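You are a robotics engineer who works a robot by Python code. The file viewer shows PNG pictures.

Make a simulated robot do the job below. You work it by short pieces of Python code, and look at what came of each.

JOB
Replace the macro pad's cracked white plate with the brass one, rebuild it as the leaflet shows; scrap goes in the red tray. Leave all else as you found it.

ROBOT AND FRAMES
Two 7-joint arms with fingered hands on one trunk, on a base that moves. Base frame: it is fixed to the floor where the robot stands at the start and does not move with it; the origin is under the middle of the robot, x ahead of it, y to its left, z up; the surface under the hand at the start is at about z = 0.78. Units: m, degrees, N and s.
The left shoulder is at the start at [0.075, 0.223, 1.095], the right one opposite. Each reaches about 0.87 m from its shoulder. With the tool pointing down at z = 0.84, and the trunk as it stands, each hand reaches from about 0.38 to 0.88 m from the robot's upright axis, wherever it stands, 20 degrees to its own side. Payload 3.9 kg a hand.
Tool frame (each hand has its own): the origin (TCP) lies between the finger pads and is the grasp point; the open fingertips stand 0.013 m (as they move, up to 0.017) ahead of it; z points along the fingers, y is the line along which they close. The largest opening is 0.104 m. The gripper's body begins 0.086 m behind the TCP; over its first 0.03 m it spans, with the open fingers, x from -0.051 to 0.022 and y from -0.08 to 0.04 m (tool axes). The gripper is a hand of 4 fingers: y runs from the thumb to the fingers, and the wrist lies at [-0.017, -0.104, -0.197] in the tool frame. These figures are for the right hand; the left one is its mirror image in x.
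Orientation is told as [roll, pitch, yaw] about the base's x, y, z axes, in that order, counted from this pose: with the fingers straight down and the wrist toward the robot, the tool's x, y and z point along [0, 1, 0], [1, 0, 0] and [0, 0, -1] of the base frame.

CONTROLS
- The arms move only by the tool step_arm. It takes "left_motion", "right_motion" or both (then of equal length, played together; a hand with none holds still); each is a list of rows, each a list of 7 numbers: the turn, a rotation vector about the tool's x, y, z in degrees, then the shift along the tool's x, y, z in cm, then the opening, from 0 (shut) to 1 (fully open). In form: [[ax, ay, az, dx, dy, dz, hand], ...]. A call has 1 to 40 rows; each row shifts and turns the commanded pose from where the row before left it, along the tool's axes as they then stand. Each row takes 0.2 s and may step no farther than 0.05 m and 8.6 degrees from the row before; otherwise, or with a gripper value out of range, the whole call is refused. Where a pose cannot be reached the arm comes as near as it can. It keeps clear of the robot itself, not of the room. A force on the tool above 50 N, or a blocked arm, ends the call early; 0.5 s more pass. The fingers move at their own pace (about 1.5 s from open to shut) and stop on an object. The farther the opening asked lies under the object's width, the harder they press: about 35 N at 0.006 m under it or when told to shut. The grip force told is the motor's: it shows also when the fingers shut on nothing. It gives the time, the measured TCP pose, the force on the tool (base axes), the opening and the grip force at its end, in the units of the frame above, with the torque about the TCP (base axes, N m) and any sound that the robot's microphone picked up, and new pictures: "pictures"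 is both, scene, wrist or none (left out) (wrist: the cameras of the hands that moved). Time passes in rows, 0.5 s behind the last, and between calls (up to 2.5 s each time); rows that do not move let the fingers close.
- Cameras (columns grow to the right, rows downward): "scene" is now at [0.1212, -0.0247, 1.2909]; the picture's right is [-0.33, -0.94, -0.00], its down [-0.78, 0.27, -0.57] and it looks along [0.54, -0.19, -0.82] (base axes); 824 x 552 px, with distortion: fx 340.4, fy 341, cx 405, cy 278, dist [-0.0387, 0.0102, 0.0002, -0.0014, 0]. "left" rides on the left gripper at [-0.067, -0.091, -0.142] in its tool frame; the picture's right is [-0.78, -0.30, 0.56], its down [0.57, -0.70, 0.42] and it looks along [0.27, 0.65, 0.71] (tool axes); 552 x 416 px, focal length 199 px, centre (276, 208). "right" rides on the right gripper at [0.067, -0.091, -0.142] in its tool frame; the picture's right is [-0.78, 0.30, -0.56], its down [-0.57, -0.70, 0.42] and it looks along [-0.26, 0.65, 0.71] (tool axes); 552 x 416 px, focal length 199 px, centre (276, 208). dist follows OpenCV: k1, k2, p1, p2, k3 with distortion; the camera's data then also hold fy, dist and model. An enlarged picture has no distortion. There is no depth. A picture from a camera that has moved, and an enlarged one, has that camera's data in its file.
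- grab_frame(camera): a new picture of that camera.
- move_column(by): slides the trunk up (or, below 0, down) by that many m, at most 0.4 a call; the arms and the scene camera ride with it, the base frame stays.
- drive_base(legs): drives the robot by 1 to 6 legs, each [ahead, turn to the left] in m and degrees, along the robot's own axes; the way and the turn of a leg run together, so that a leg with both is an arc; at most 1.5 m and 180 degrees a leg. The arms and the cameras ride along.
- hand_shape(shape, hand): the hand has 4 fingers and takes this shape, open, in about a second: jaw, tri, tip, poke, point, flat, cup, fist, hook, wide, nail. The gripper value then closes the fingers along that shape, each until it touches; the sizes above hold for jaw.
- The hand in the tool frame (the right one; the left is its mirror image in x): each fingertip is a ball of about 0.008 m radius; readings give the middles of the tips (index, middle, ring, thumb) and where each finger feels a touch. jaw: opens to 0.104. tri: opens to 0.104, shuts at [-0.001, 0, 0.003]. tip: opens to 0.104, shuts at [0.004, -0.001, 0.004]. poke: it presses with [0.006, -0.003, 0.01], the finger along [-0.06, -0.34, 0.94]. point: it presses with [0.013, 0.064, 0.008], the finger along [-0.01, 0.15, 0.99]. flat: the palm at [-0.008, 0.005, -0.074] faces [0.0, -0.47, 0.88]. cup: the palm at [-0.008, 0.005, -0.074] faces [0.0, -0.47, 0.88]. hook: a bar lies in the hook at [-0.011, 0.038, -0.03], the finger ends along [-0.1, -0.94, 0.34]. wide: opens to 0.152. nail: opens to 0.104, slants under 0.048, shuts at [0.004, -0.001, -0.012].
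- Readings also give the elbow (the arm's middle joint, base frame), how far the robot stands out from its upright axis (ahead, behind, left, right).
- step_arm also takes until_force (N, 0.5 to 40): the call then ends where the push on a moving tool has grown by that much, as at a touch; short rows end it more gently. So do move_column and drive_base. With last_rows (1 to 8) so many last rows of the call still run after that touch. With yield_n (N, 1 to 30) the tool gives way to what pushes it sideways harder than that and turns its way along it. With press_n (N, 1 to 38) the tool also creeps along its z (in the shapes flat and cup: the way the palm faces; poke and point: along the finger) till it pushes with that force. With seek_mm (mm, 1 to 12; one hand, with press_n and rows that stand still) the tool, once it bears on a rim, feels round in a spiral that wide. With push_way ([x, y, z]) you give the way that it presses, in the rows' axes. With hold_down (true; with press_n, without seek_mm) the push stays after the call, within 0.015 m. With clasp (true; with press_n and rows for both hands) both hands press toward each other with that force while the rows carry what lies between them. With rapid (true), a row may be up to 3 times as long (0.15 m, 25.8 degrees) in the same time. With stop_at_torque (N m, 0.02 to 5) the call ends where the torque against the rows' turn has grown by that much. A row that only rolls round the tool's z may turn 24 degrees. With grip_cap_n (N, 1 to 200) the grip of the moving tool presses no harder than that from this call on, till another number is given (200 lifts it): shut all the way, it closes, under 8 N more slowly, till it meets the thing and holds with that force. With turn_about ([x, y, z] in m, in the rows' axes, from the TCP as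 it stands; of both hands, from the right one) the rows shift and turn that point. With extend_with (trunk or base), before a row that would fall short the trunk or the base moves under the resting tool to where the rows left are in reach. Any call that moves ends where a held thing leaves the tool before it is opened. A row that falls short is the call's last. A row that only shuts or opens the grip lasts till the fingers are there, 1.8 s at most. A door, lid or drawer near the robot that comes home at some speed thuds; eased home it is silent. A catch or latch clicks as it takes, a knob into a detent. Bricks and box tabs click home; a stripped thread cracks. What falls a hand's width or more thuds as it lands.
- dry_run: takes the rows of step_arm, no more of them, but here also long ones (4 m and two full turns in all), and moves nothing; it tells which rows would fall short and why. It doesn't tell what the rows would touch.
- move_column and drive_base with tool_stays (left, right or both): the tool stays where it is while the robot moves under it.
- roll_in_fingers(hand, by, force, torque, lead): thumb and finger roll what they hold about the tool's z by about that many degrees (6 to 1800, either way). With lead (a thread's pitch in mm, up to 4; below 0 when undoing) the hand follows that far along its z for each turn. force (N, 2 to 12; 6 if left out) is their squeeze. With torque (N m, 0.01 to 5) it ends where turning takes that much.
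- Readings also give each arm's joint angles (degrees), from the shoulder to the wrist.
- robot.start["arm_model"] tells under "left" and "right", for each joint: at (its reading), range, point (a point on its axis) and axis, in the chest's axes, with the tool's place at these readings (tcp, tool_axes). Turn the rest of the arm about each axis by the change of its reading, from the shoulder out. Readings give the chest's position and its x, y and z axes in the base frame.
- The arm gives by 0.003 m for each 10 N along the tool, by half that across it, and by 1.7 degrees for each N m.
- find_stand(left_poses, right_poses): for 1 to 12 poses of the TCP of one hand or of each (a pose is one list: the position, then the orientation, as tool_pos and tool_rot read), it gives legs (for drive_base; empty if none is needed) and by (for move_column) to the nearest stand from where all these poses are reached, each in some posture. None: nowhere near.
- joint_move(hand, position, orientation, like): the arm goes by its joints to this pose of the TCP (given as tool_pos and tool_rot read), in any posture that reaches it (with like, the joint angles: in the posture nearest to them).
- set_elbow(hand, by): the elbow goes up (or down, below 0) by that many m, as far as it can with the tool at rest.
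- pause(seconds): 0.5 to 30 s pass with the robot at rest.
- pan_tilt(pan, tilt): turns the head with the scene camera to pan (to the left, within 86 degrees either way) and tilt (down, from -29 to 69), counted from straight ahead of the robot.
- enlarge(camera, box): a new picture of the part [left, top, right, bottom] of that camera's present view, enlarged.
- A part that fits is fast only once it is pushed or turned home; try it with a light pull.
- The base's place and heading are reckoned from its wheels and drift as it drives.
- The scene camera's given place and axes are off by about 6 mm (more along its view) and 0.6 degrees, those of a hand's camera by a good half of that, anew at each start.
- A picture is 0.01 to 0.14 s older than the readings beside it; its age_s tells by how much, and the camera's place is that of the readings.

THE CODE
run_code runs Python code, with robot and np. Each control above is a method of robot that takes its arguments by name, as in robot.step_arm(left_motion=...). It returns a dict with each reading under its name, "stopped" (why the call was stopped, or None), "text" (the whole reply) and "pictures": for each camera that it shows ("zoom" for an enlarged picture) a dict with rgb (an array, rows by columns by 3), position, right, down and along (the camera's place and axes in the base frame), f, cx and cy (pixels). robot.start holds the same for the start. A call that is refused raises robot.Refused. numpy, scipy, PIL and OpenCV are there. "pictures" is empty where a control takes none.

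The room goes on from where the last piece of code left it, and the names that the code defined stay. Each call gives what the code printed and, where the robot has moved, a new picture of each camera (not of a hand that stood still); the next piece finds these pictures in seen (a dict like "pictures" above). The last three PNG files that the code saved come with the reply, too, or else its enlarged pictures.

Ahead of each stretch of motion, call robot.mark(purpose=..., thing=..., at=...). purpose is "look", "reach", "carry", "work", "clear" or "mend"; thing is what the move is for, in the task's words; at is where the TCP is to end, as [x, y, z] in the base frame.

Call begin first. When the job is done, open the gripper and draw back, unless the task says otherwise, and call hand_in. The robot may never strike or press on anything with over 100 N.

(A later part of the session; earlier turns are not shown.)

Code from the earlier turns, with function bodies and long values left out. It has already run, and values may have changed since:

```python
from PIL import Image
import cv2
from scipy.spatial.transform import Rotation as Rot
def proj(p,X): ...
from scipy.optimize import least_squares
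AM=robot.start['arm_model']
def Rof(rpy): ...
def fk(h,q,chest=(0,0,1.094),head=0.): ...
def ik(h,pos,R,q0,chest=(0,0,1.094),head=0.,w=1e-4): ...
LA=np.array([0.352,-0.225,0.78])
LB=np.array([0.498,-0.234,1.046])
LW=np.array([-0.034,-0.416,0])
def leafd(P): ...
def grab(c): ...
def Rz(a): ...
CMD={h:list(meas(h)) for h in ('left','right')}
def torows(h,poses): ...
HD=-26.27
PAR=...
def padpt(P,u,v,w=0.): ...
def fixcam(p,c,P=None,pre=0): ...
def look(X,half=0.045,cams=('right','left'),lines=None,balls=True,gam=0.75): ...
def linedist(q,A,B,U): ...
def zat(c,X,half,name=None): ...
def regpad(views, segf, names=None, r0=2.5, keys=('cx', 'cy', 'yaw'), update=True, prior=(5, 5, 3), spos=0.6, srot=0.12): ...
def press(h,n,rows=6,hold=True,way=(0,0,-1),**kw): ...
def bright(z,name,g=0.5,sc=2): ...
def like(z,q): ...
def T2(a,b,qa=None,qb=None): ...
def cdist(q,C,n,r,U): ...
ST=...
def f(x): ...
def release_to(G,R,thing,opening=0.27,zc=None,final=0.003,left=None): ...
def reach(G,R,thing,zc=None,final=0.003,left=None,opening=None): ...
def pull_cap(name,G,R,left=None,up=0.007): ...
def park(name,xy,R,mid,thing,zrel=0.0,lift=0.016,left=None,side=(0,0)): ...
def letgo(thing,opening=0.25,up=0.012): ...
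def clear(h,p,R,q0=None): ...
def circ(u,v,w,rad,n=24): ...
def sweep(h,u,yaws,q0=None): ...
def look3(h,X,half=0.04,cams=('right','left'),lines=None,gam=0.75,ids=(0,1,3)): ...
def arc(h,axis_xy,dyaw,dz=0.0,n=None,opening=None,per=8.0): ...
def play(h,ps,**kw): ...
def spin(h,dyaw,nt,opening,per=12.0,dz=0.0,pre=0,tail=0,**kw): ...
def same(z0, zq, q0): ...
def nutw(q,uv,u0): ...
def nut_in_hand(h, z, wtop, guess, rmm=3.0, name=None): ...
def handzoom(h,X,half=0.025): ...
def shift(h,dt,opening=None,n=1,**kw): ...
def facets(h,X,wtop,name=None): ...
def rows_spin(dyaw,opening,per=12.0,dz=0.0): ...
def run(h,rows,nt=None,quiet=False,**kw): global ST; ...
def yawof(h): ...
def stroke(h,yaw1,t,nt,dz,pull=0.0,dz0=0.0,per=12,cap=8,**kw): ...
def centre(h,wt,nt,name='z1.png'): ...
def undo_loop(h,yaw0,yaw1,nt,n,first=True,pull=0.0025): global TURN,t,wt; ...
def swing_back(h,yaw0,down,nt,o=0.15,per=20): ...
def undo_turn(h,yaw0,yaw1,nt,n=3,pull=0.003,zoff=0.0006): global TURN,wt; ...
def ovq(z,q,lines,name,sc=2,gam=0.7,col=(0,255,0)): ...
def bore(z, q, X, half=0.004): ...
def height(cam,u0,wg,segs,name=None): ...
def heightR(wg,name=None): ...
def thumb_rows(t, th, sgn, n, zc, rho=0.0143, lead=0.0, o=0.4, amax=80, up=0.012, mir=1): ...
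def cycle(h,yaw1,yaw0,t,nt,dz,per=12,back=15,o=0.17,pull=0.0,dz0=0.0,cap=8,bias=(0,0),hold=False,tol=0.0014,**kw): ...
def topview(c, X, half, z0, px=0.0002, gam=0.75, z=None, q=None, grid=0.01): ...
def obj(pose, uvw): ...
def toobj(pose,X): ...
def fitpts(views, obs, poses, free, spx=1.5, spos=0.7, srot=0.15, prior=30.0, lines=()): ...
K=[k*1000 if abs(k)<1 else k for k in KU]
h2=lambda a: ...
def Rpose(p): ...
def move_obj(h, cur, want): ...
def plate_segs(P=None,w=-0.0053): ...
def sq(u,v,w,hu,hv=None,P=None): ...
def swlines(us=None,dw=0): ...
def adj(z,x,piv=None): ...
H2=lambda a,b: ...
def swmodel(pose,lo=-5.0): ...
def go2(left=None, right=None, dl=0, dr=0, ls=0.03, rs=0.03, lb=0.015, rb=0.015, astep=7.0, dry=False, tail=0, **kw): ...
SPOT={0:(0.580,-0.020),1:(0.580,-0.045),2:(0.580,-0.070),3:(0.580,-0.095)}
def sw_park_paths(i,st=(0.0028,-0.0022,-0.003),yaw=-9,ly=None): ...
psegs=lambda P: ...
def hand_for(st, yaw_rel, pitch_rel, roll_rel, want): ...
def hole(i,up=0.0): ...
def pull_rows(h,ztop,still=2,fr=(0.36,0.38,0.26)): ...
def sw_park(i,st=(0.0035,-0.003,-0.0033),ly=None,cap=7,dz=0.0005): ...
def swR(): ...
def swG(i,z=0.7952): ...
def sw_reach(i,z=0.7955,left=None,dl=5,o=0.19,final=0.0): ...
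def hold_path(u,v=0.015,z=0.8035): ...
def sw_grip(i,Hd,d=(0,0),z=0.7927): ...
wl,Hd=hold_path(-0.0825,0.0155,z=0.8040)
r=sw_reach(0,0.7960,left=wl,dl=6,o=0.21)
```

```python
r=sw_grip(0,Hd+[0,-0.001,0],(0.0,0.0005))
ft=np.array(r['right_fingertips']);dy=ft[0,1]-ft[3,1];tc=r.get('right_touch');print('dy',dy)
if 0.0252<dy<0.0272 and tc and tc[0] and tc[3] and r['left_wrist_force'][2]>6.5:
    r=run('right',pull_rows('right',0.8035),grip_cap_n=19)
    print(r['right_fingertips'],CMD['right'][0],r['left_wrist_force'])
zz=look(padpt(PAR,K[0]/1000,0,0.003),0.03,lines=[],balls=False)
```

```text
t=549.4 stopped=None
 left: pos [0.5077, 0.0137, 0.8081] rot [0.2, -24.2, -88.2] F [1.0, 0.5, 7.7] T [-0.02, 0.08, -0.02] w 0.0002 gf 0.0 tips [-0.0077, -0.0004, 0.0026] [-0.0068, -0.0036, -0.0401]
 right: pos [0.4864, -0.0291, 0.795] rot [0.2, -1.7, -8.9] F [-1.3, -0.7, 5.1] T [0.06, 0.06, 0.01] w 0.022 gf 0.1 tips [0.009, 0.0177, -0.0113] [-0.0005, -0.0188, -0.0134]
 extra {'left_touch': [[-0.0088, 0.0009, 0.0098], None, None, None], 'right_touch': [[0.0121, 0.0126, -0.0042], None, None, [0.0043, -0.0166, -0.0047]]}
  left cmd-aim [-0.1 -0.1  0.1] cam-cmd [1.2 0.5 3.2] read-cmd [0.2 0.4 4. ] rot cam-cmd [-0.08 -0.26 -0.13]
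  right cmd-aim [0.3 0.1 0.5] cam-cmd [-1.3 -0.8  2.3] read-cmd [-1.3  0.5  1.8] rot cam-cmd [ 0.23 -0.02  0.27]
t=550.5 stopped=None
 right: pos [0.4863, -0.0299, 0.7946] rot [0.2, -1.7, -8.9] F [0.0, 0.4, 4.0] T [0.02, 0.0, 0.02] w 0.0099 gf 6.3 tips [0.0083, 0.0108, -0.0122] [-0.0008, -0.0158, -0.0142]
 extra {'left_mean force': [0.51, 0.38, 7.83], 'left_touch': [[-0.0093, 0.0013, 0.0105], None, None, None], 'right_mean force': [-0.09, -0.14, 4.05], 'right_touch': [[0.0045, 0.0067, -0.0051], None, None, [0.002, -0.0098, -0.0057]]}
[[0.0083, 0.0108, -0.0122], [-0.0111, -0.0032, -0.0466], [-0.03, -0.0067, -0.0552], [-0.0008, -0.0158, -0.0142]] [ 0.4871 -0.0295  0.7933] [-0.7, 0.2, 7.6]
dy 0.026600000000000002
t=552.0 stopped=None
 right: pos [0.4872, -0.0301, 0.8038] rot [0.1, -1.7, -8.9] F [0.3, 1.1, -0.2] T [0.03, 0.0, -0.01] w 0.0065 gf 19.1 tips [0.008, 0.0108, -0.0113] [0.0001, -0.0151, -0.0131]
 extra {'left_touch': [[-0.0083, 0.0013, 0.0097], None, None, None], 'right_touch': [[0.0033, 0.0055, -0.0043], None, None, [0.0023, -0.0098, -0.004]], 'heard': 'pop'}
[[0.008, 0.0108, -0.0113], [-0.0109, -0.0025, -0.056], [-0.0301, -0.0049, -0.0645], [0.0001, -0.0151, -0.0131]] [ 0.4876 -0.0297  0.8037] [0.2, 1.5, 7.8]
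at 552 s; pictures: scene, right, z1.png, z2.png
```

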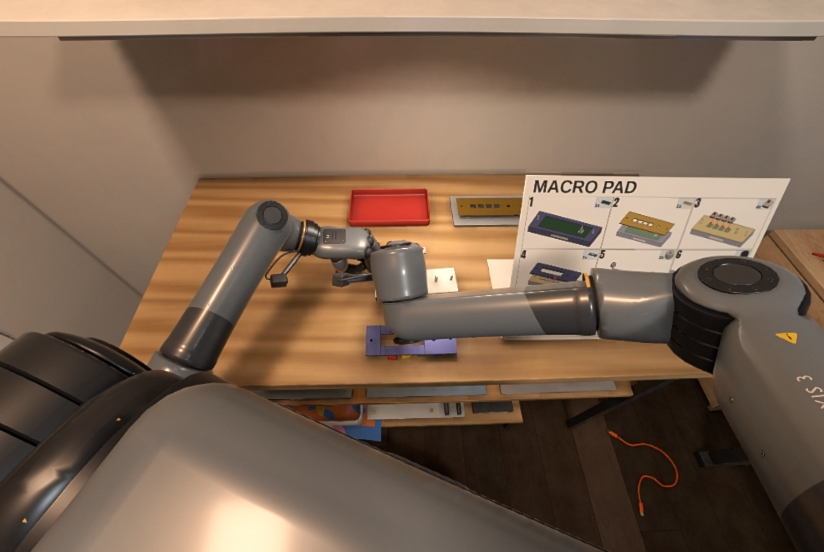

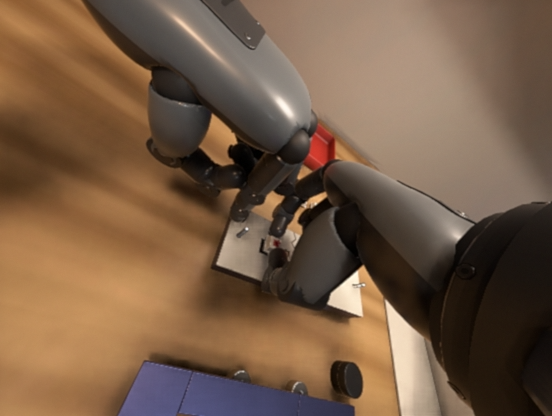

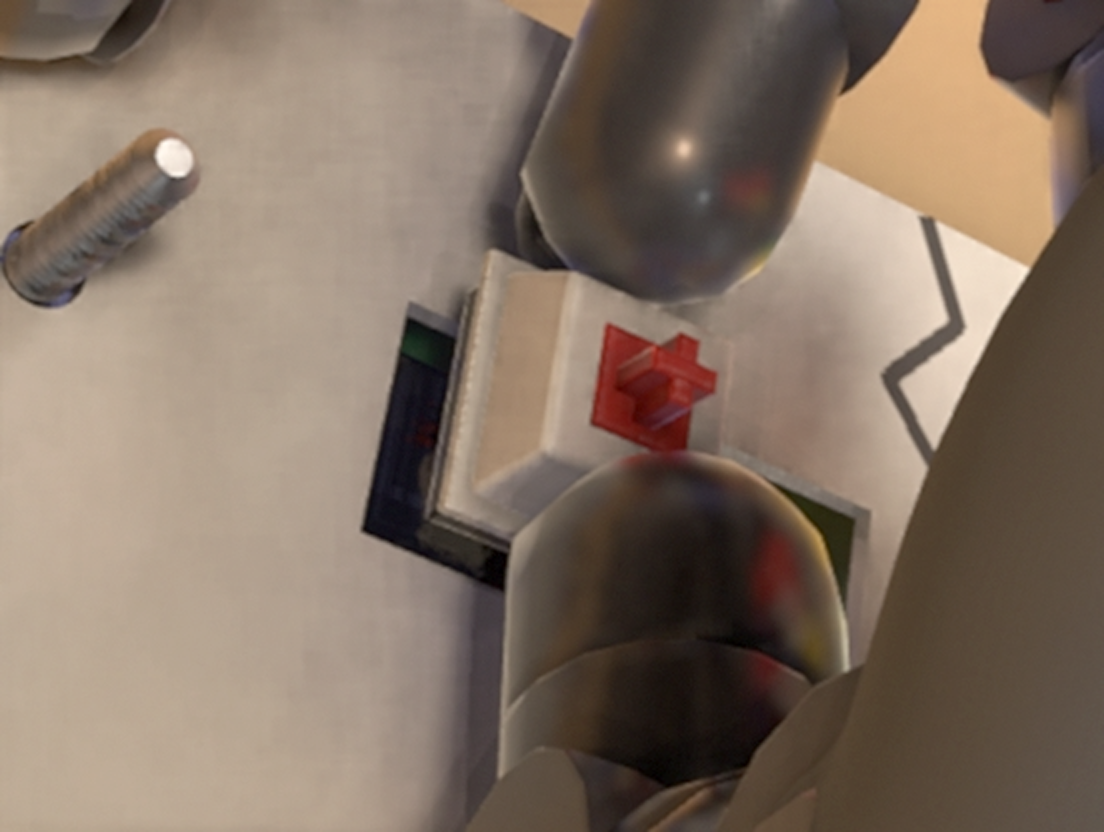

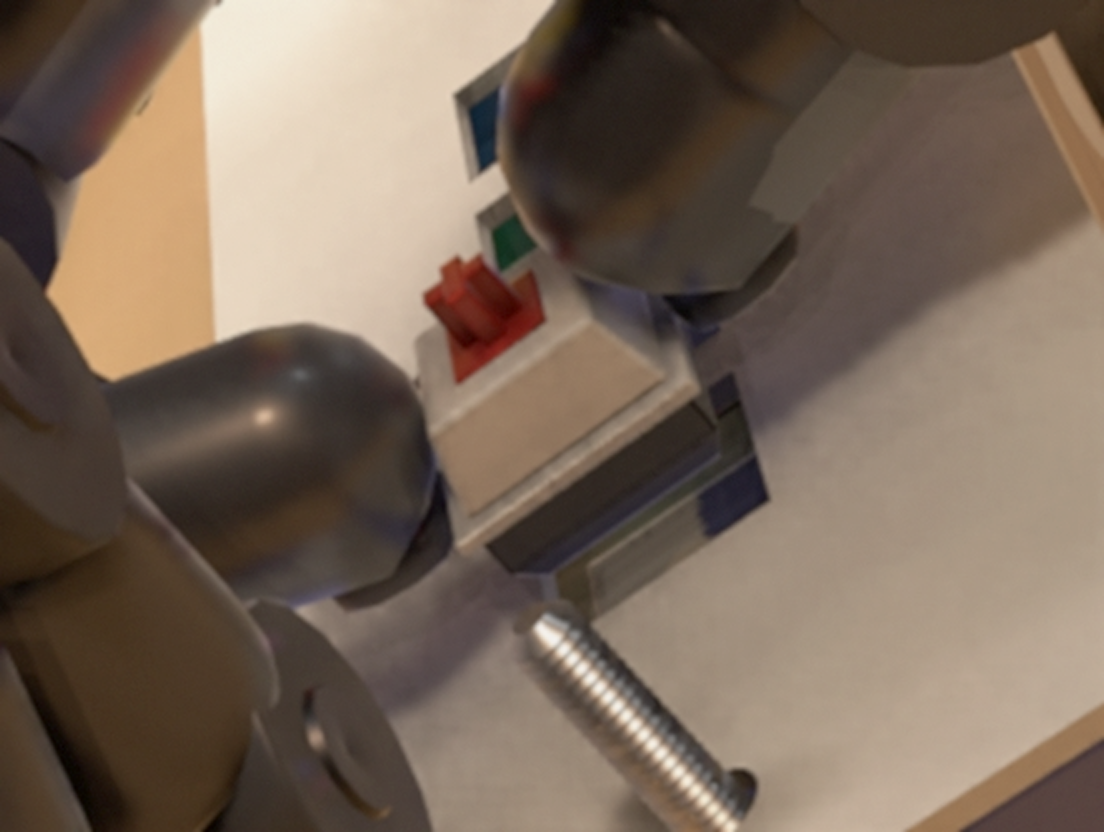

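```python
r=sw_park(0,st=(0.0035,-0.0022,-0.0039),ly=0.107,cap=6.5)
if not r['stopped'] and abs(r['right_wrist_force'][2])<2.5:
    r=letgo('switch 1',0.19)
    z=zat('right',np.array([*SPOT[0],0.787]),0.04);ovq(z,fixcam(z,'right'),swmodel([*SPOT[0],0.785,1,0,0])[:5],'z2.png')
    zs=zat('scene',padpt(PAR,0,0,-0.005),0.105);zr=zat('right',padpt(PAR,0,0,-0.005),0.11);zl=zat('left',padpt(PAR,0,0,-0.005),0.075)
    P,qs=regpad([(zr,[0,2,3]),(zs,[1,2,3]),(zl,None)],psegs,None,update=False,r0=3)
    zb=zat('scene',np.array([0.694,-0.26,0.795]),0.12,'z3.png')
```

```text
t=554.1 stopped=None
 left: pos [0.5112, 0.1076, 0.8286] rot [-0.1, -24.0, -88.2] F [0.3, 0.0, 0.2] T [0.01, 0.02, -0.01] w 0.0002 gf 0.0 tips [-0.0066, 0.0002, 0.0029] [-0.0068, -0.0036, -0.0401]
 right: pos [0.5832, -0.0223, 0.7832] rot [0.1, -1.4, -8.9] F [0.0, -0.4, 0.8] T [0.01, 0.01, -0.01] w 0.0075 gf 6.4 tips [0.0081, 0.009, -0.0115] [-0.0002, -0.016, -0.0131]
 extra {'right_touch': [[0.0037, 0.005, -0.0036], None, None, [0.0011, -0.0109, -0.0053]]}
  left cmd-aim [0.  0.2 0. ] cam-cmd [-0.4  0.2 -0.6] read-cmd [-0.8  0.4  0.6]
  right cmd-aim [ 0.2 -0.3 -0.2] cam-cmd [0.4 0.7 0.8] read-cmd [ 1.3  1.8 -0.7]
t=554.7 stopped=None
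 right: pos [0.5819, -0.023, 0.7813] rot [0.2, -1.4, -8.9] F [0.3, -0.1, 0.4] T [-0.02, 0.01, -0.03] w 0.0074 gf 6.4 tips [0.0081, 0.009, -0.0115] [-0.0002, -0.016, -0.0131]
 extra {'right_touch': [[0.0028, 0.0048, -0.0043], None, None, [0.0011, -0.0105, -0.0049]]}
  right cmd-aim [-0.   0.1 -0. ] cam-cmd [ 1.  -0.5  0.6] read-cmd [ 0.2  0.7 -0.3] rot cam-cmd [0.08 0.02 0.21]
[[0.0081, 0.009, -0.0115], [-0.0109, -0.0025, -0.056], [-0.0301, -0.0049, -0.0645], [-0.0002, -0.016, -0.0131]]
t=556.0 stopped=None
 right: pos [0.5819, -0.0231, 0.7811] rot [0.2, -1.4, -8.9] F [-0.4, -0.2, 0.1] T [0.01, -0.01, -0.04] w 0.0207 gf 0.0 tips [0.0082, 0.0168, -0.0124] [-0.0003, -0.019, -0.0126]
 extra {'left_mean force': [-0.04, 0.19, -0.18], 'right_mean force': [-0.05, 0.09, 0.2]}
  right [-0.32  0.88 -0.25 -0.03 -0.    0.02] 0(134):-0.01 2(30):0.05 3(24):-0.01
  scene [ 0.43  0.25  1.45 -0.06  0.   -0.01] 1(78):0.03 2(26):0.32 3(11):-0.42
  left [-0.11 -1.13 -0.76  0.35  0.06 -0.01] 0(135):-0.40 1(138):0.20 2(42):-0.27 3(43):0.11
 fit {'cx': np.float64(486.38), 'cy': np.float64(-70.11), 'yaw': np.float64(0.96)} change [-0.22 -0.21  0.06]
at 556 s; pictures: scene, right, left, z1.png, z2.png, z3.png
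```

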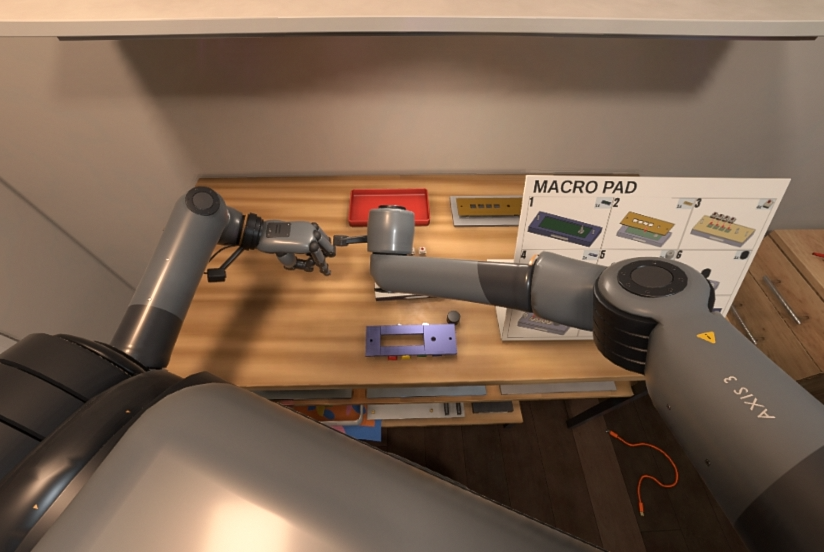

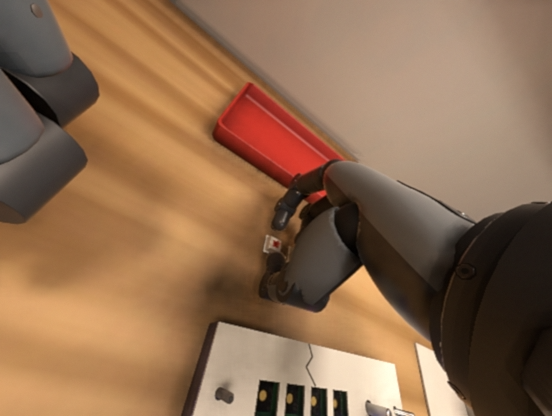

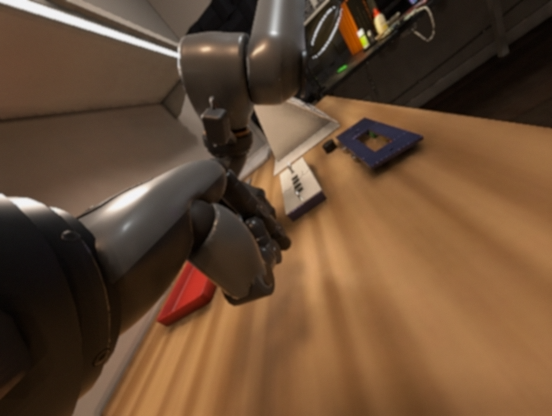

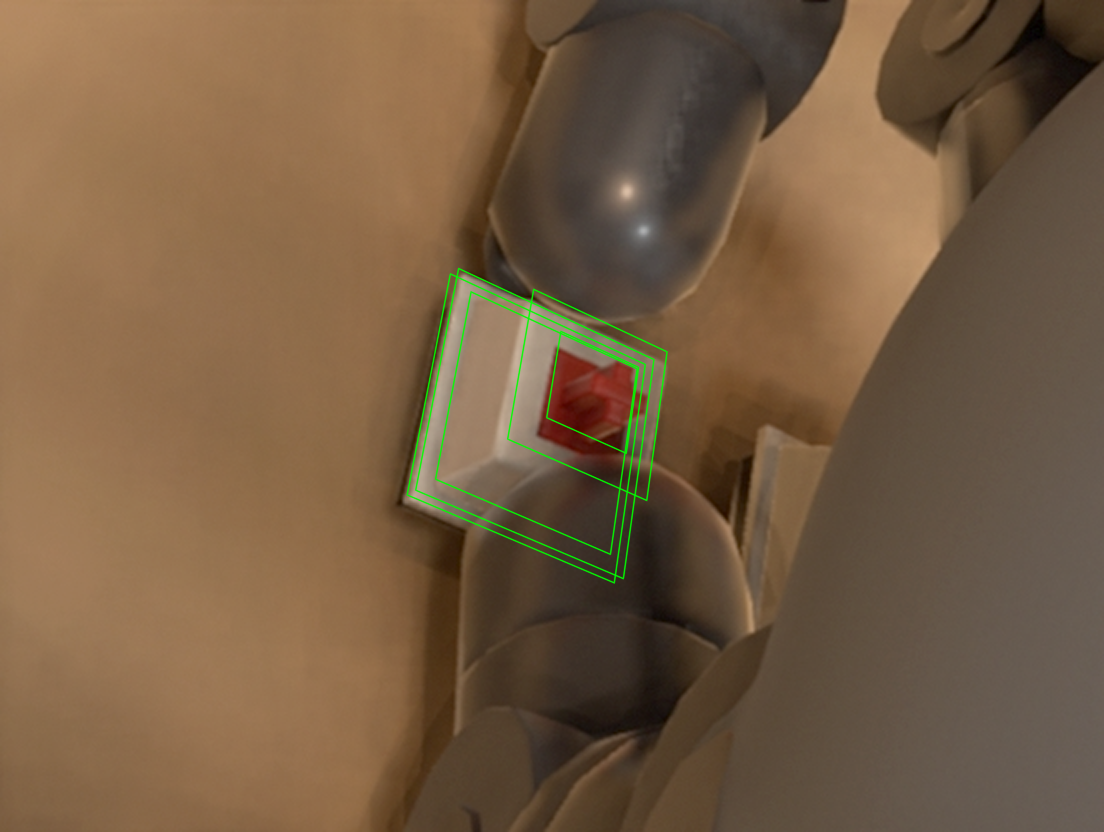

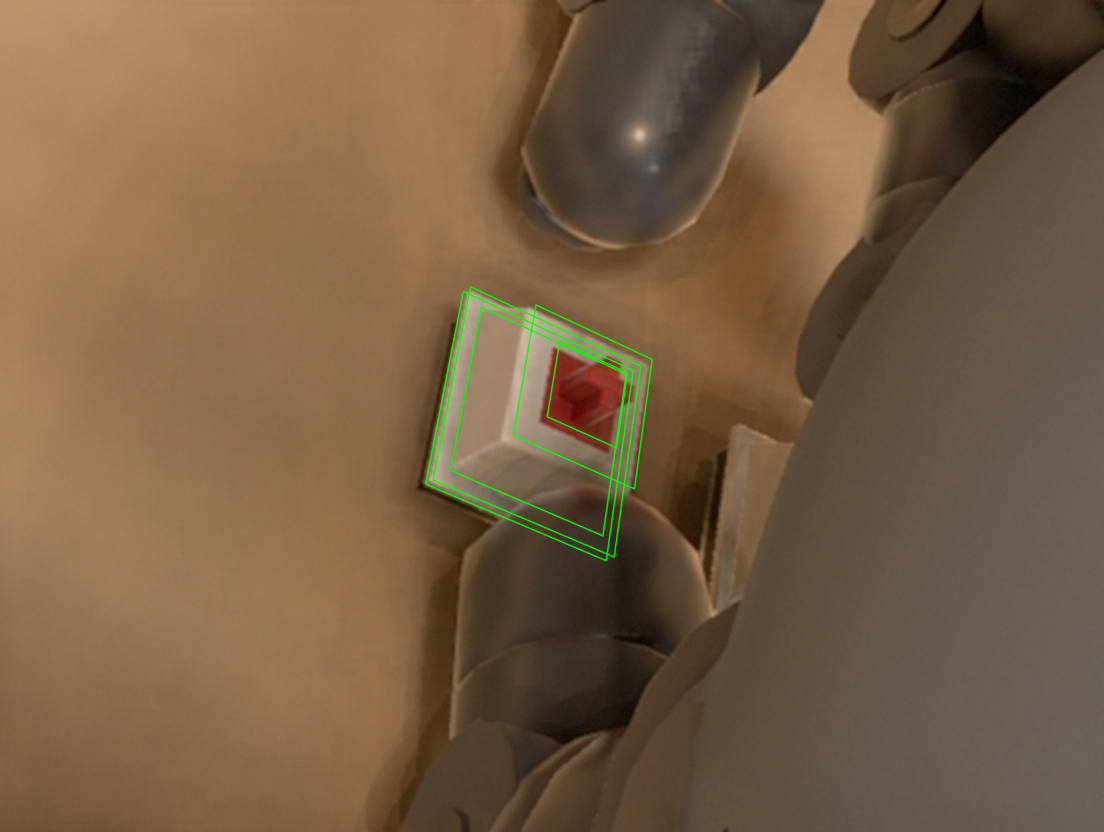

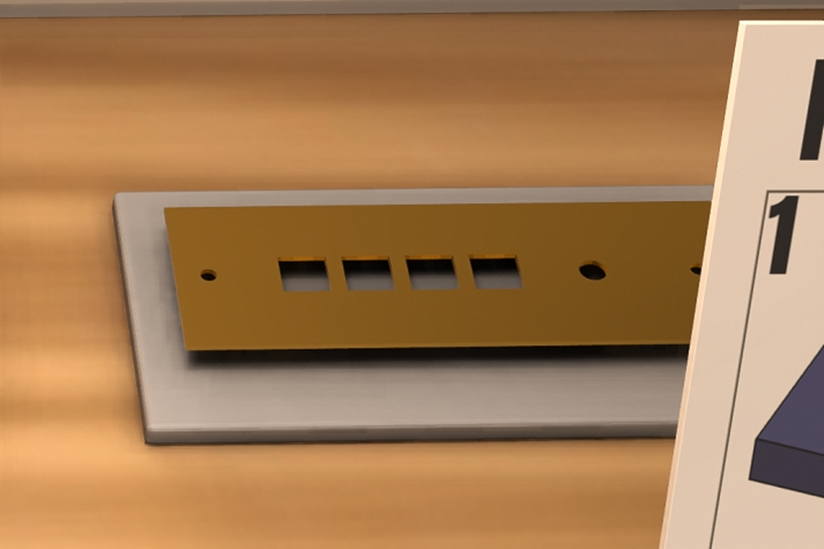

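```python
PAR.update(cx=0.4865,cy=-0.0700,yaw=0.95)
RW=Rof([0,-1.2,PAR['yaw']])
ql=np.array(ST['left_joint angles']);print(ql,ST['left_elbow'],ST['chest position'])
GA=np.array([0.4865,-0.0712,0.801])
c=clear('left',GA,RW);print('pad',c);q1=c['q']
c=clear('left',np.array([0.708,-0.03,0.803]),Rof([0,-1.2,0]),q1);print('tray',c);q2=c['q']
for roll,du in ((0,0),(-10,0),(-15,0),(0,0.01)):
    print('brass',roll,du,clear('left',np.array([0.6938,-0.2747+du,0.799]),Rof([roll,-1.2,-2.6]),q2))
wl=[(np.array([0.50,0.05,0.86]),Rof([0,-10,-45]),0.7),(GA+[0,0,0.03],RW,0.7),(GA,RW,0.7),(GA+[0,0,0.05],RW,0.7),(np.array([0.708,-0.03,0.83]),RW,0.7),(np.array([0.708,-0.03,0.803]),RW,0.7),(np.array([0.708,-0.03,0.84]),RW,0.7),(np.array([0.6938,-0.2747,0.84]),Rof([0,-1.2,-2.6]),0.7),(np.array([0.6938,-0.2747,0.799]),Rof([0,-1.2,-2.6]),0.7)]
def longrows(h,wps):
    return torows(h,[(p,R,o) for p,R,o in wps])
d=robot.dry_run(left_motion=longrows('left',wl),right_motion=longrows('right',[(np.array([0.45,-0.10,0.87]),Rof([0,0,0]),0.2)]+[(np.array([0.30,-0.17,0.90]),Rof([0,0,0]),0.2)]*(len(wl)-1)));print(d['text'][:900])
z=zat('right',np.array([0.71,-0.03,0.79]),0.13,None);ovq(z,fixcam(z,'right'),[],'z1.png')
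z=zat('scene',np.array([0.71,-0.03,0.79]),0.13,'z2.png')
```

```text
[-15.3  31.9  21.5 113.6  93.4 -82.  -65.9] [0.1763, 0.3392, 0.9391] [-0.0111, 0.0035, 1.1757]
pad {'e': np.float64(0.0002), 'hand': np.float64(0.099), 'fore': np.float64(0.193), 'wrist': np.float64(0.177), 'elbow': array([0.134, 0.161, 0.886]), 'q': array([ -7.,  -1., -28., 114., -33., -84.,  48.])}
tray {'e': np.float64(0.0), 'hand': np.float64(0.203), 'fore': np.float64(0.248), 'wrist': np.float64(0.248), 'elbow': array([0.301, 0.149, 0.926]), 'q': array([ 23.,  12.,  -8.,  83.,  -9., -73.,  40.])}
brass 0 0 {'e': np.float64(0.0001), 'hand': np.float64(0.145), 'fore': np.float64(0.061), 'wrist': np.float64(0.104), 'elbow': array([ 0.342, -0.01 ,  1.033]), 'q': array([ 57.,  -5., -22.,  32., -12., -62.,  64.])}
brass -10 0 {'e': np.float64(0.0001), 'hand': np.float64(0.14), 'fore': np.float64(0.086), 'wrist': np.float64(0.108), 'elbow': array([0.333, 0.016, 0.999]), 'q': array([ 48.,  -3., -17.,  45., -12., -58.,  62.])}
brass -15 0 {'e': np.float64(0.0), 'hand': np.float64(0.138), 'fore': np.float64(0.099), 'wrist': np.float64(0.114), 'elbow': array([0.327, 0.025, 0.987]), 'q': array([ 45.,  -3., -15.,  49., -11., -56.,  61.])}
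brass 0 0.01 {'e': np.float64(0.0001), 'hand': np.float64(0.145), 'fore': np.float64(0.069), 'wrist': np.float64(0.103), 'elbow': array([0.341, 0.   , 1.02 ]), 'q': array([ 54.,  -4., -21.,  37., -13., -63.,  62.])}
every row is in reach
left fingertips at the last pose, as now bent (base frame): [[0.693, -0.282, 0.796], [0.69, -0.264, 0.845], [0.687, -0.244, 0.853], [0.688, -0.281, 0.839]]
right fingertips at the last pose, as now bent (base frame): [[0.317, -0.161, 0.912], [0.297, -0.181, 0.947], [0.293, -0.2, 0.955], [0.281, -0.17, 0.913]]
at 556 s; pictures: scene, z1.png, z2.png
```

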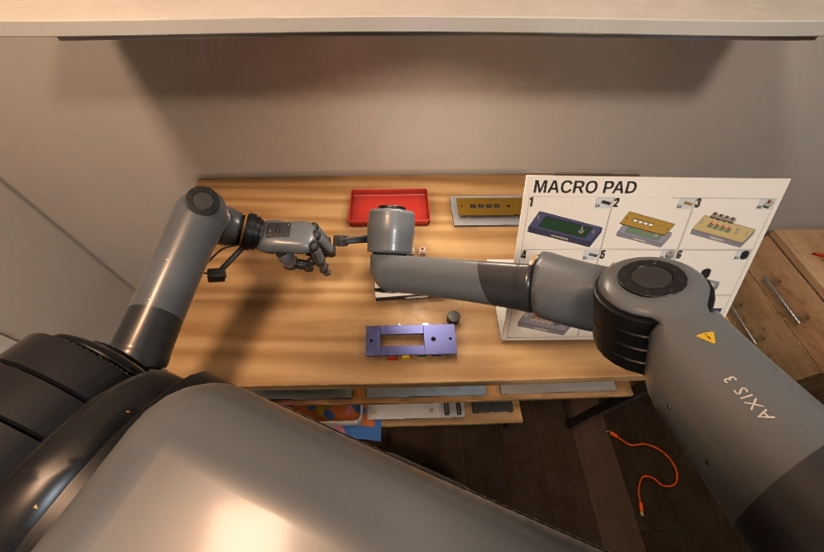

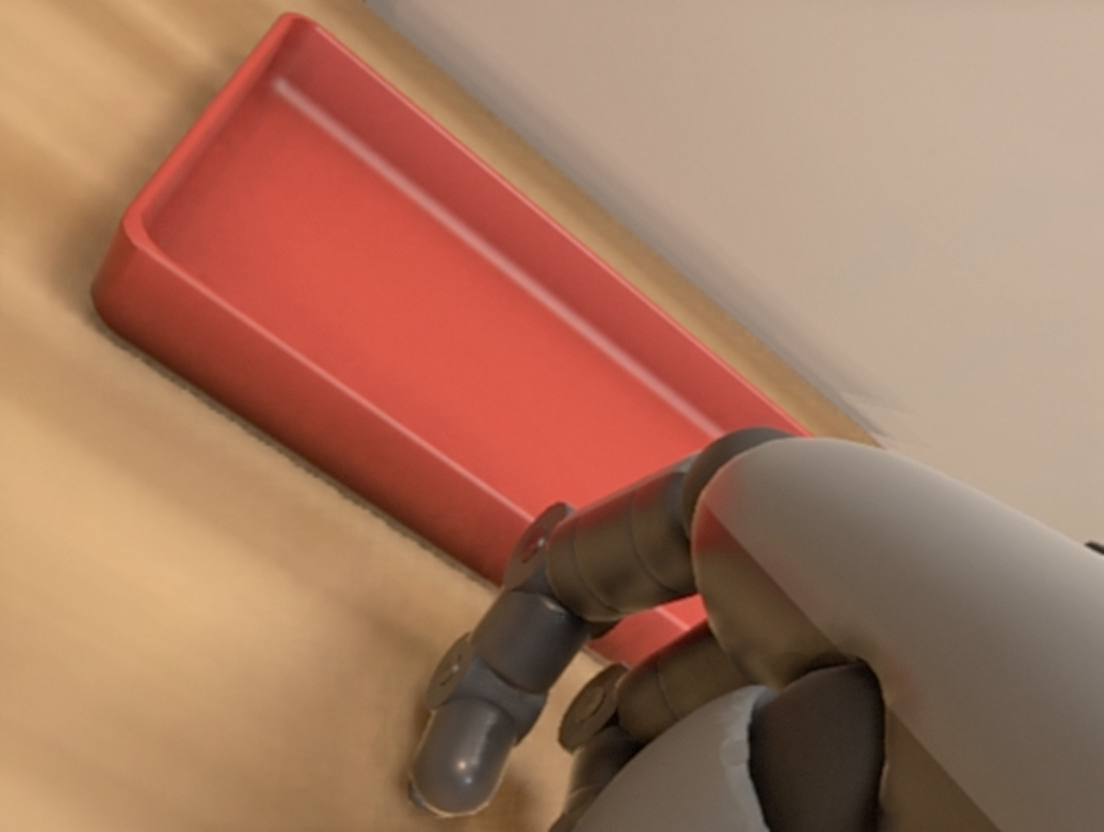

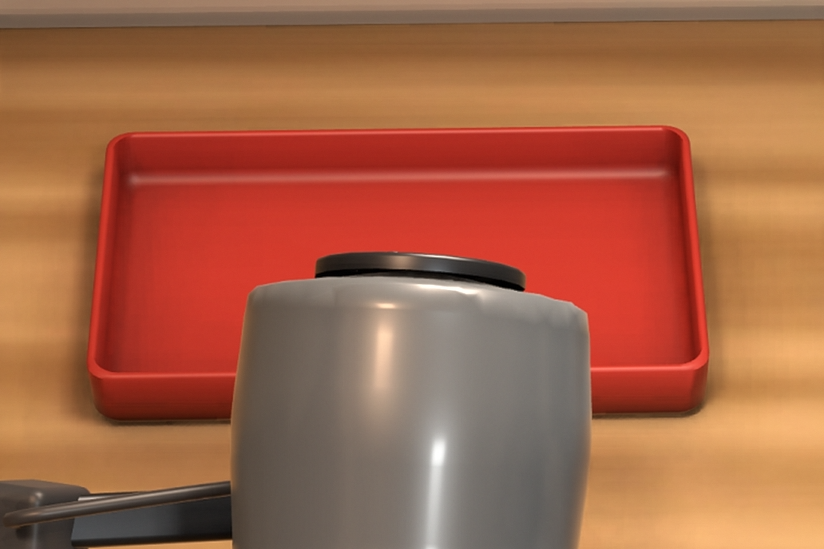

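```python
zt_=z;zrt=zat('right',np.array([0.71,-0.03,0.79]),0.13,None)
qS,qR=fixcam(zt_,'scene'),fixcam(zrt,'right')
def traypts(x):
    cx,cy,yaw,a,b,h=x;f=lambda u,v,zz:np.array([cx,cy,zz])+Rz(yaw)@np.array([v,-u,0])
    return dict(back=(f(-a,b,0.78+h),f(a,b,0.78+h)),front=(f(-a,-b,0.78+h),f(a,-b,0.78+h)),left=(f(-a,-b,0.78+h),f(-a,b,0.78+h)),right=(f(a,-b,0.78+h),f(a,b,0.78+h)),bot=(f(-a,-b+0.001,0.781),f(a,-b+0.001,0.781)))
O=[(qS,'back',[(130,132),(670,125)]),(qS,'front',[(110,377),(690,369)]),(qS,'left',[(106,150),(88,360)]),(qS,'right',[(691,145),(709,355)]),(qS,'bot',[(110,421),(680,415)]),
   (qR,'front',[H2(140,252),H2(520,524)]),(qR,'back',[H2(320,22),H2(800,432)]),(qR,'left',[H2(278,15),H2(123,212)]),(qR,'bot',[H2(105,325),H2(495,582)])]
s=least_squares(lambda x:np.concatenate([linedist(q,*traypts(x)[k],np.array(p,float)) for q,k,p in O]),[0.71,-0.03,0,0.095,0.055,0.02]);TR=s.x;print(TR.round(4),s.fun.round(1))
def swivels(h,p,R,dz,q0):
    ch=np.array(ST['chest position'])+[0,0,dz];out=[]
    for d in (-50,-30,-15,0,15,30,50):
        qq=np.array(q0,float);qq[2]+=d
        q,e=ik(h,p,R,qq,ch,HD,w=1e-5);_,_,pts=fk(h,q,ch,HD)
        fa=np.array([pts[3]+(pts[5]-pts[3])*t for t in np.linspace(0,1,14)])
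        out.append(f"e{e:.3f} fore {leafd(fa):.3f} el {pts[3].round(2)} q{q.round(0)}")
    return out
for dz in (0,-0.05,-0.10):
    print(dz);[print('  ',o) for o in swivels('left',np.array([0.6938,-0.2747,0.799]),Rof([0,-1.2,-2.6]),dz,[50,-5,-22,40,-12,-62,64])]
print(AM['left']['range'])
```

```text
[ 0.712  -0.0271 -2.8165  0.0947  0.0548  0.0206] [ 0.  -0.1 -1.9 -1.7 -3.  -0.5 -0.   0.   0.4  2.6  0.8  3.1 -1.7  2.3  0.8  2.8 -0.9 -2. ]
0
   e0.000 fore 0.068 el [0.37 0.01 1.04] q[ 58.   4. -46.  37.   9. -64.  72.]
   e0.000 fore 0.065 el [0.36 0.   1.03] q[ 57.   1. -37.  35.   1. -63.  68.]
   e0.000 fore 0.063 el [ 0.35 -0.    1.03] q[ 57.  -2. -30.  34.  -5. -62.  66.]
   e0.000 fore 0.061 el [ 0.34 -0.01  1.03] q[ 57.  -4. -23.  32. -11. -62.  64.]
   e0.000 fore 0.059 el [ 0.34 -0.02  1.03] q[ 57.  -7. -15.  30. -18. -61.  62.]
   e0.000 fore 0.057 el [ 0.33 -0.02  1.04] q[ 57.  -9.  -8.  29. -25. -59.  60.]
   e0.000 fore 0.055 el [ 0.33 -0.03  1.04] q[ 58. -12.   3.  27. -34. -58.  58.]
-0.05
   e0.000 fore 0.075 el [0.38 0.02 0.99] q[ 58.   7. -42.  47.   9. -72.  68.]
   e0.000 fore 0.072 el [0.36 0.01 0.98] q[ 57.   3. -33.  45.   1. -71.  65.]
   e0.000 fore 0.070 el [0.36 0.01 0.98] q[ 56.  -0. -27.  43.  -5. -71.  62.]
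   e0.000 fore 0.067 el [ 0.35 -0.    0.98] q[ 56.  -3. -20.  42. -11. -70.  60.]
   e0.000 fore 0.065 el [ 0.34 -0.01  0.98] q[ 56.  -6. -13.  41. -17. -69.  57.]
   e0.000 fore 0.062 el [ 0.33 -0.02  0.98] q[ 56.  -9.  -6.  39. -24. -68.  55.]
   e0.000 fore 0.058 el [ 0.32 -0.03  0.99] q[ 57. -13.   4.  38. -33. -66.  52.]
-0.1
   e0.000 fore 0.080 el [0.38 0.03 0.95] q[ 60.   8. -39.  53.   9. -78.  66.]
   e0.000 fore 0.077 el [0.37 0.02 0.94] q[ 58.   4. -31.  51.   1. -78.  62.]
   e0.000 fore 0.075 el [0.36 0.01 0.94] q[ 58.   1. -25.  49.  -5. -77.  59.]
   e0.000 fore 0.072 el [ 0.35 -0.    0.94] q[ 57.  -2. -18.  48. -10. -77.  56.]
   e0.000 fore 0.069 el [ 0.34 -0.01  0.94] q[ 57.  -6. -12.  47. -17. -76.  54.]
   e0.000 fore 0.066 el [ 0.33 -0.02  0.94] q[ 58.  -9.  -5.  46. -23. -74.  51.]
   e0.000 fore 0.061 el [ 0.32 -0.04  0.94] q[ 59. -13.   5.  44. -32. -72.  48.]
[[-66.0, 170.0], [-23.0, 147.0], [-147.0, 147.0], [2.0, 144.0], [-164.0, 164.0], [-115.0, 115.0], [-172.0, 172.0]]
at 556 s; pictures: 3518_zoom.png
```

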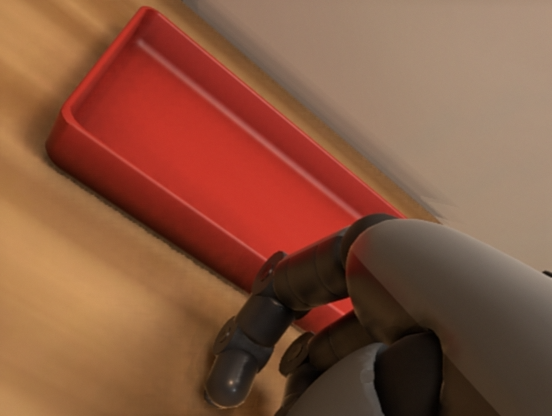

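```python
def fk_all(h,q,chest=None,head=None):
    chest=np.array(ST['chest position']) if chest is None else chest;head=HD if head is None else head
    m=AM[h];R=np.eye(3);t=np.zeros(3);pts=[];ax=[];C=Rz(head)
    for i in range(7):
        p=np.array(m['point'][i]);a=np.array(m['axis'][i]);a=a/np.linalg.norm(a)
        pts.append(C@(R@p+t)+chest);ax.append(C@R@a)
        Ri=Rot.from_rotvec(a*np.radians(q[i]-m['at'][i])).as_matrix();t=R@(p-Ri@p)+t;R=R@Ri
    return np.array(pts),np.array(ax)
def skel(name='s.png',extra=()):
    p=grab('scene');q=fixcam(p,'scene');im=cv2.resize(p['rgb'],None,fx=2,fy=2,interpolation=cv2.INTER_CUBIC).copy()
    for h in ('left','right'):
        P_,A_=fk_all(h,np.array(ST[h+'_joint angles']))
        for i in range(3,7):
            uv=proj(q,np.array([P_[i]-0.04*A_[i],P_[i],P_[i]+0.04*A_[i]]))*2
            cv2.polylines(im,[np.round(uv).astype(np.int32)],False,(0,255,0),1,cv2.LINE_AA);cv2.circle(im,tuple(np.round(uv[1]).astype(int).tolist()),4,(255,0,0),-1);cv2.putText(im,str(i+1),tuple(np.round(uv[2]).astype(int).tolist()),0,0.6,(255,255,0),2)
        l=P_[4]+np.linspace(-0.1,0.3,20)[:,None]*A_[4]*np.sign((P_[5]-P_[4])@A_[4]);cv2.polylines(im,[np.round(proj(q,l)*2).astype(np.int32)],False,(0,255,255),1,cv2.LINE_AA)
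    for l in [np.array([LA,LB,LB+LW])]+list(extra): cv2.polylines(im,[np.round(proj(q,l)*2).astype(np.int32)],False,(255,0,255),1,cv2.LINE_AA)
    Image.fromarray(im).save(name)
skel()
P_,A_=fk_all('left',np.array(ST['left_joint angles']))
for i in range(3,7): print(i+1,P_[i].round(3),A_[i].round(2))
print((P_[5]-P_[4])@A_[4],(P_[5]-P_[4])@A_[5],(P_[5]-P_[4])@np.cross(A_[4],A_[5]),(P_[6]-P_[5])@A_[5],np.linalg.norm(P_[6]-P_[5]))
print(LA,LB,LW)
```

```text
4 [0.175 0.34  0.939] [-0.08 -0.81 -0.58]
5 [0.287 0.324 0.948] [-0.91  0.29 -0.29]
6 [0.523 0.285 0.965] [-0.39 -0.45  0.8 ]
7 [0.524 0.236 0.938] [-0.03  0.87  0.48]
-0.23179203006190544 -0.061598008806757656 1.7965952390243284e-05 1.5390009695687297e-05 0.05506005811838566
[ 0.352 -0.225  0.78 ] [ 0.498 -0.234  1.046] [-0.034 -0.416  0.   ]
at 556 s; pictures: s.png
```

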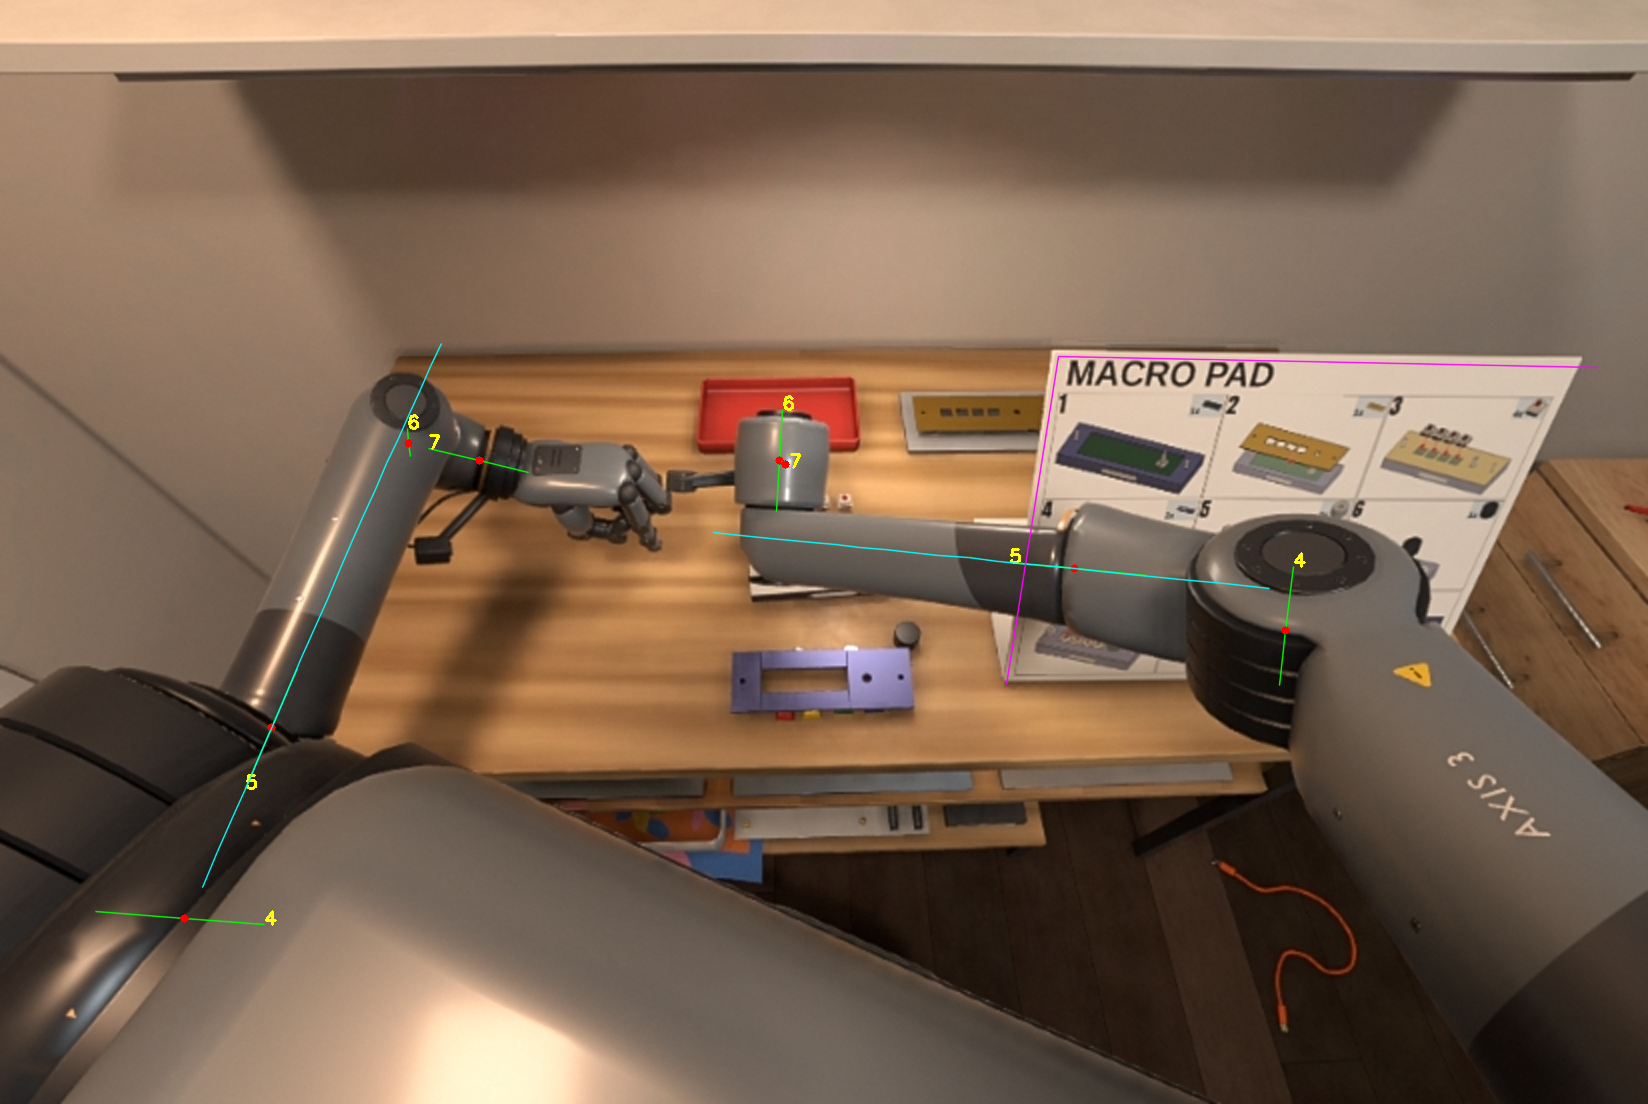

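```python
def capsules(h,q,chest=None):
    P_,A_=fk_all(h,q,chest);a=A_[4]*np.sign((P_[5]-P_[4])@A_[4]);E=P_[4]+a*((P_[5]-P_[4])@a)
    w=(P_[5]-E)/np.linalg.norm(P_[5]-E);f=(P_[6]-P_[5])/np.linalg.norm(P_[6]-P_[5])
    return dict(upper=(P_[2],P_[3],0.055),elbow=(P_[4]-0.11*a,P_[4],0.048),fore=(P_[4],E,0.038),wrist=(E,P_[5]+0.01*w,0.038),flange=(P_[5],P_[6]+0.04*f,0.038))
def seg(a,b,n=14): return a+np.linspace(0,1,n)[:,None]*(b-a)
def gaps(h,q,chest=None): return {k:round(float(leafd(seg(a,b))-r),3) for k,(a,b,r) in capsules(h,q,chest).items()}
def swivels(h,p,R,dz,q0,ds=(-60,-30,0,30,60)):
    ch=np.array(ST['chest position'])+[0,0,dz]
    for d in ds:
        qq=np.array(q0,float);qq[2]+=d
        q,e=ik(h,p,R,qq,ch,HD,w=1e-5);P_,A_=fk_all(h,q,ch)
        print('  ',f"e{e:.3f}",gaps(h,q,ch),P_[3].round(2),q.round(0))
for dz in (0,-0.08):
    print(dz);swivels('left',np.array([0.6938,-0.2747,0.799]),Rof([0,-1.2,-2.6]),dz,[50,-5,-22,40,-12,-62,64])
print('right now',gaps('right',np.array(ST['right_joint angles'])))
q,e=ik('right',np.array([0.582,-0.0995,0.782]),swR(),np.array(ST['right_joint angles']),np.array(ST['chest position']),HD);print(gaps('right',q))
```

```text
0
   e0.000 {'upper': 0.217, 'elbow': 0.122, 'fore': 0.014, 'wrist': 0.043, 'flange': 0.066} [0.37 0.02 1.04] [ 59.   6. -51.  39.  13. -64.  73.]
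   e0.000 {'upper': 0.209, 'elbow': 0.112, 'fore': 0.009, 'wrist': 0.044, 'flange': 0.066} [0.36 0.   1.03] [ 57.   1. -37.  35.   1. -63.  68.]
   e0.000 {'upper': 0.202, 'elbow': 0.103, 'fore': 0.002, 'wrist': 0.045, 'flange': 0.066} [ 0.34 -0.01  1.03] [ 57.  -4. -23.  32. -11. -62.  64.]
   e0.000 {'upper': 0.197, 'elbow': 0.095, 'fore': -0.005, 'wrist': 0.046, 'flange': 0.066} [ 0.33 -0.02  1.04] [ 57.  -9.  -8.  29. -25. -59.  60.]
   e0.000 {'upper': 0.193, 'elbow': 0.089, 'fore': -0.012, 'wrist': 0.046, 'flange': 0.066} [ 0.32 -0.03  1.04] [ 59. -13.   8.  26. -39. -57.  58.]
-0.08
   e0.000 {'upper': 0.215, 'elbow': 0.123, 'fore': 0.023, 'wrist': 0.044, 'flange': 0.066} [0.39 0.03 0.97] [ 60.  10. -44.  52.  13. -76.  69.]
   e0.000 {'upper': 0.201, 'elbow': 0.108, 'fore': 0.018, 'wrist': 0.045, 'flange': 0.066} [0.37 0.02 0.96] [ 57.   4. -32.  49.   1. -75.  63.]
   e0.000 {'upper': 0.187, 'elbow': 0.093, 'fore': 0.011, 'wrist': 0.046, 'flange': 0.066} [ 0.35 -0.    0.95] [ 56.  -3. -19.  46. -11. -74.  58.]
   e0.000 {'upper': 0.176, 'elbow': 0.078, 'fore': 0.002, 'wrist': 0.048, 'flange': 0.066} [ 0.33 -0.02  0.95] [ 57.  -9.  -5.  43. -23. -72.  53.]
   e0.000 {'upper': 0.168, 'elbow': 0.067, 'fore': -0.009, 'wrist': 0.049, 'flange': 0.066} [ 0.32 -0.04  0.96] [ 59. -15.  10.  41. -37. -68.  48.]
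right now {'upper': 0.186, 'elbow': 0.11, 'fore': 0.105, 'wrist': 0.171, 'flange': 0.171}
{'upper': 0.196, 'elbow': 0.114, 'fore': 0.064, 'wrist': 0.095, 'flange': 0.095}
at 556 s; pictures: none, as the robot has not moved
```

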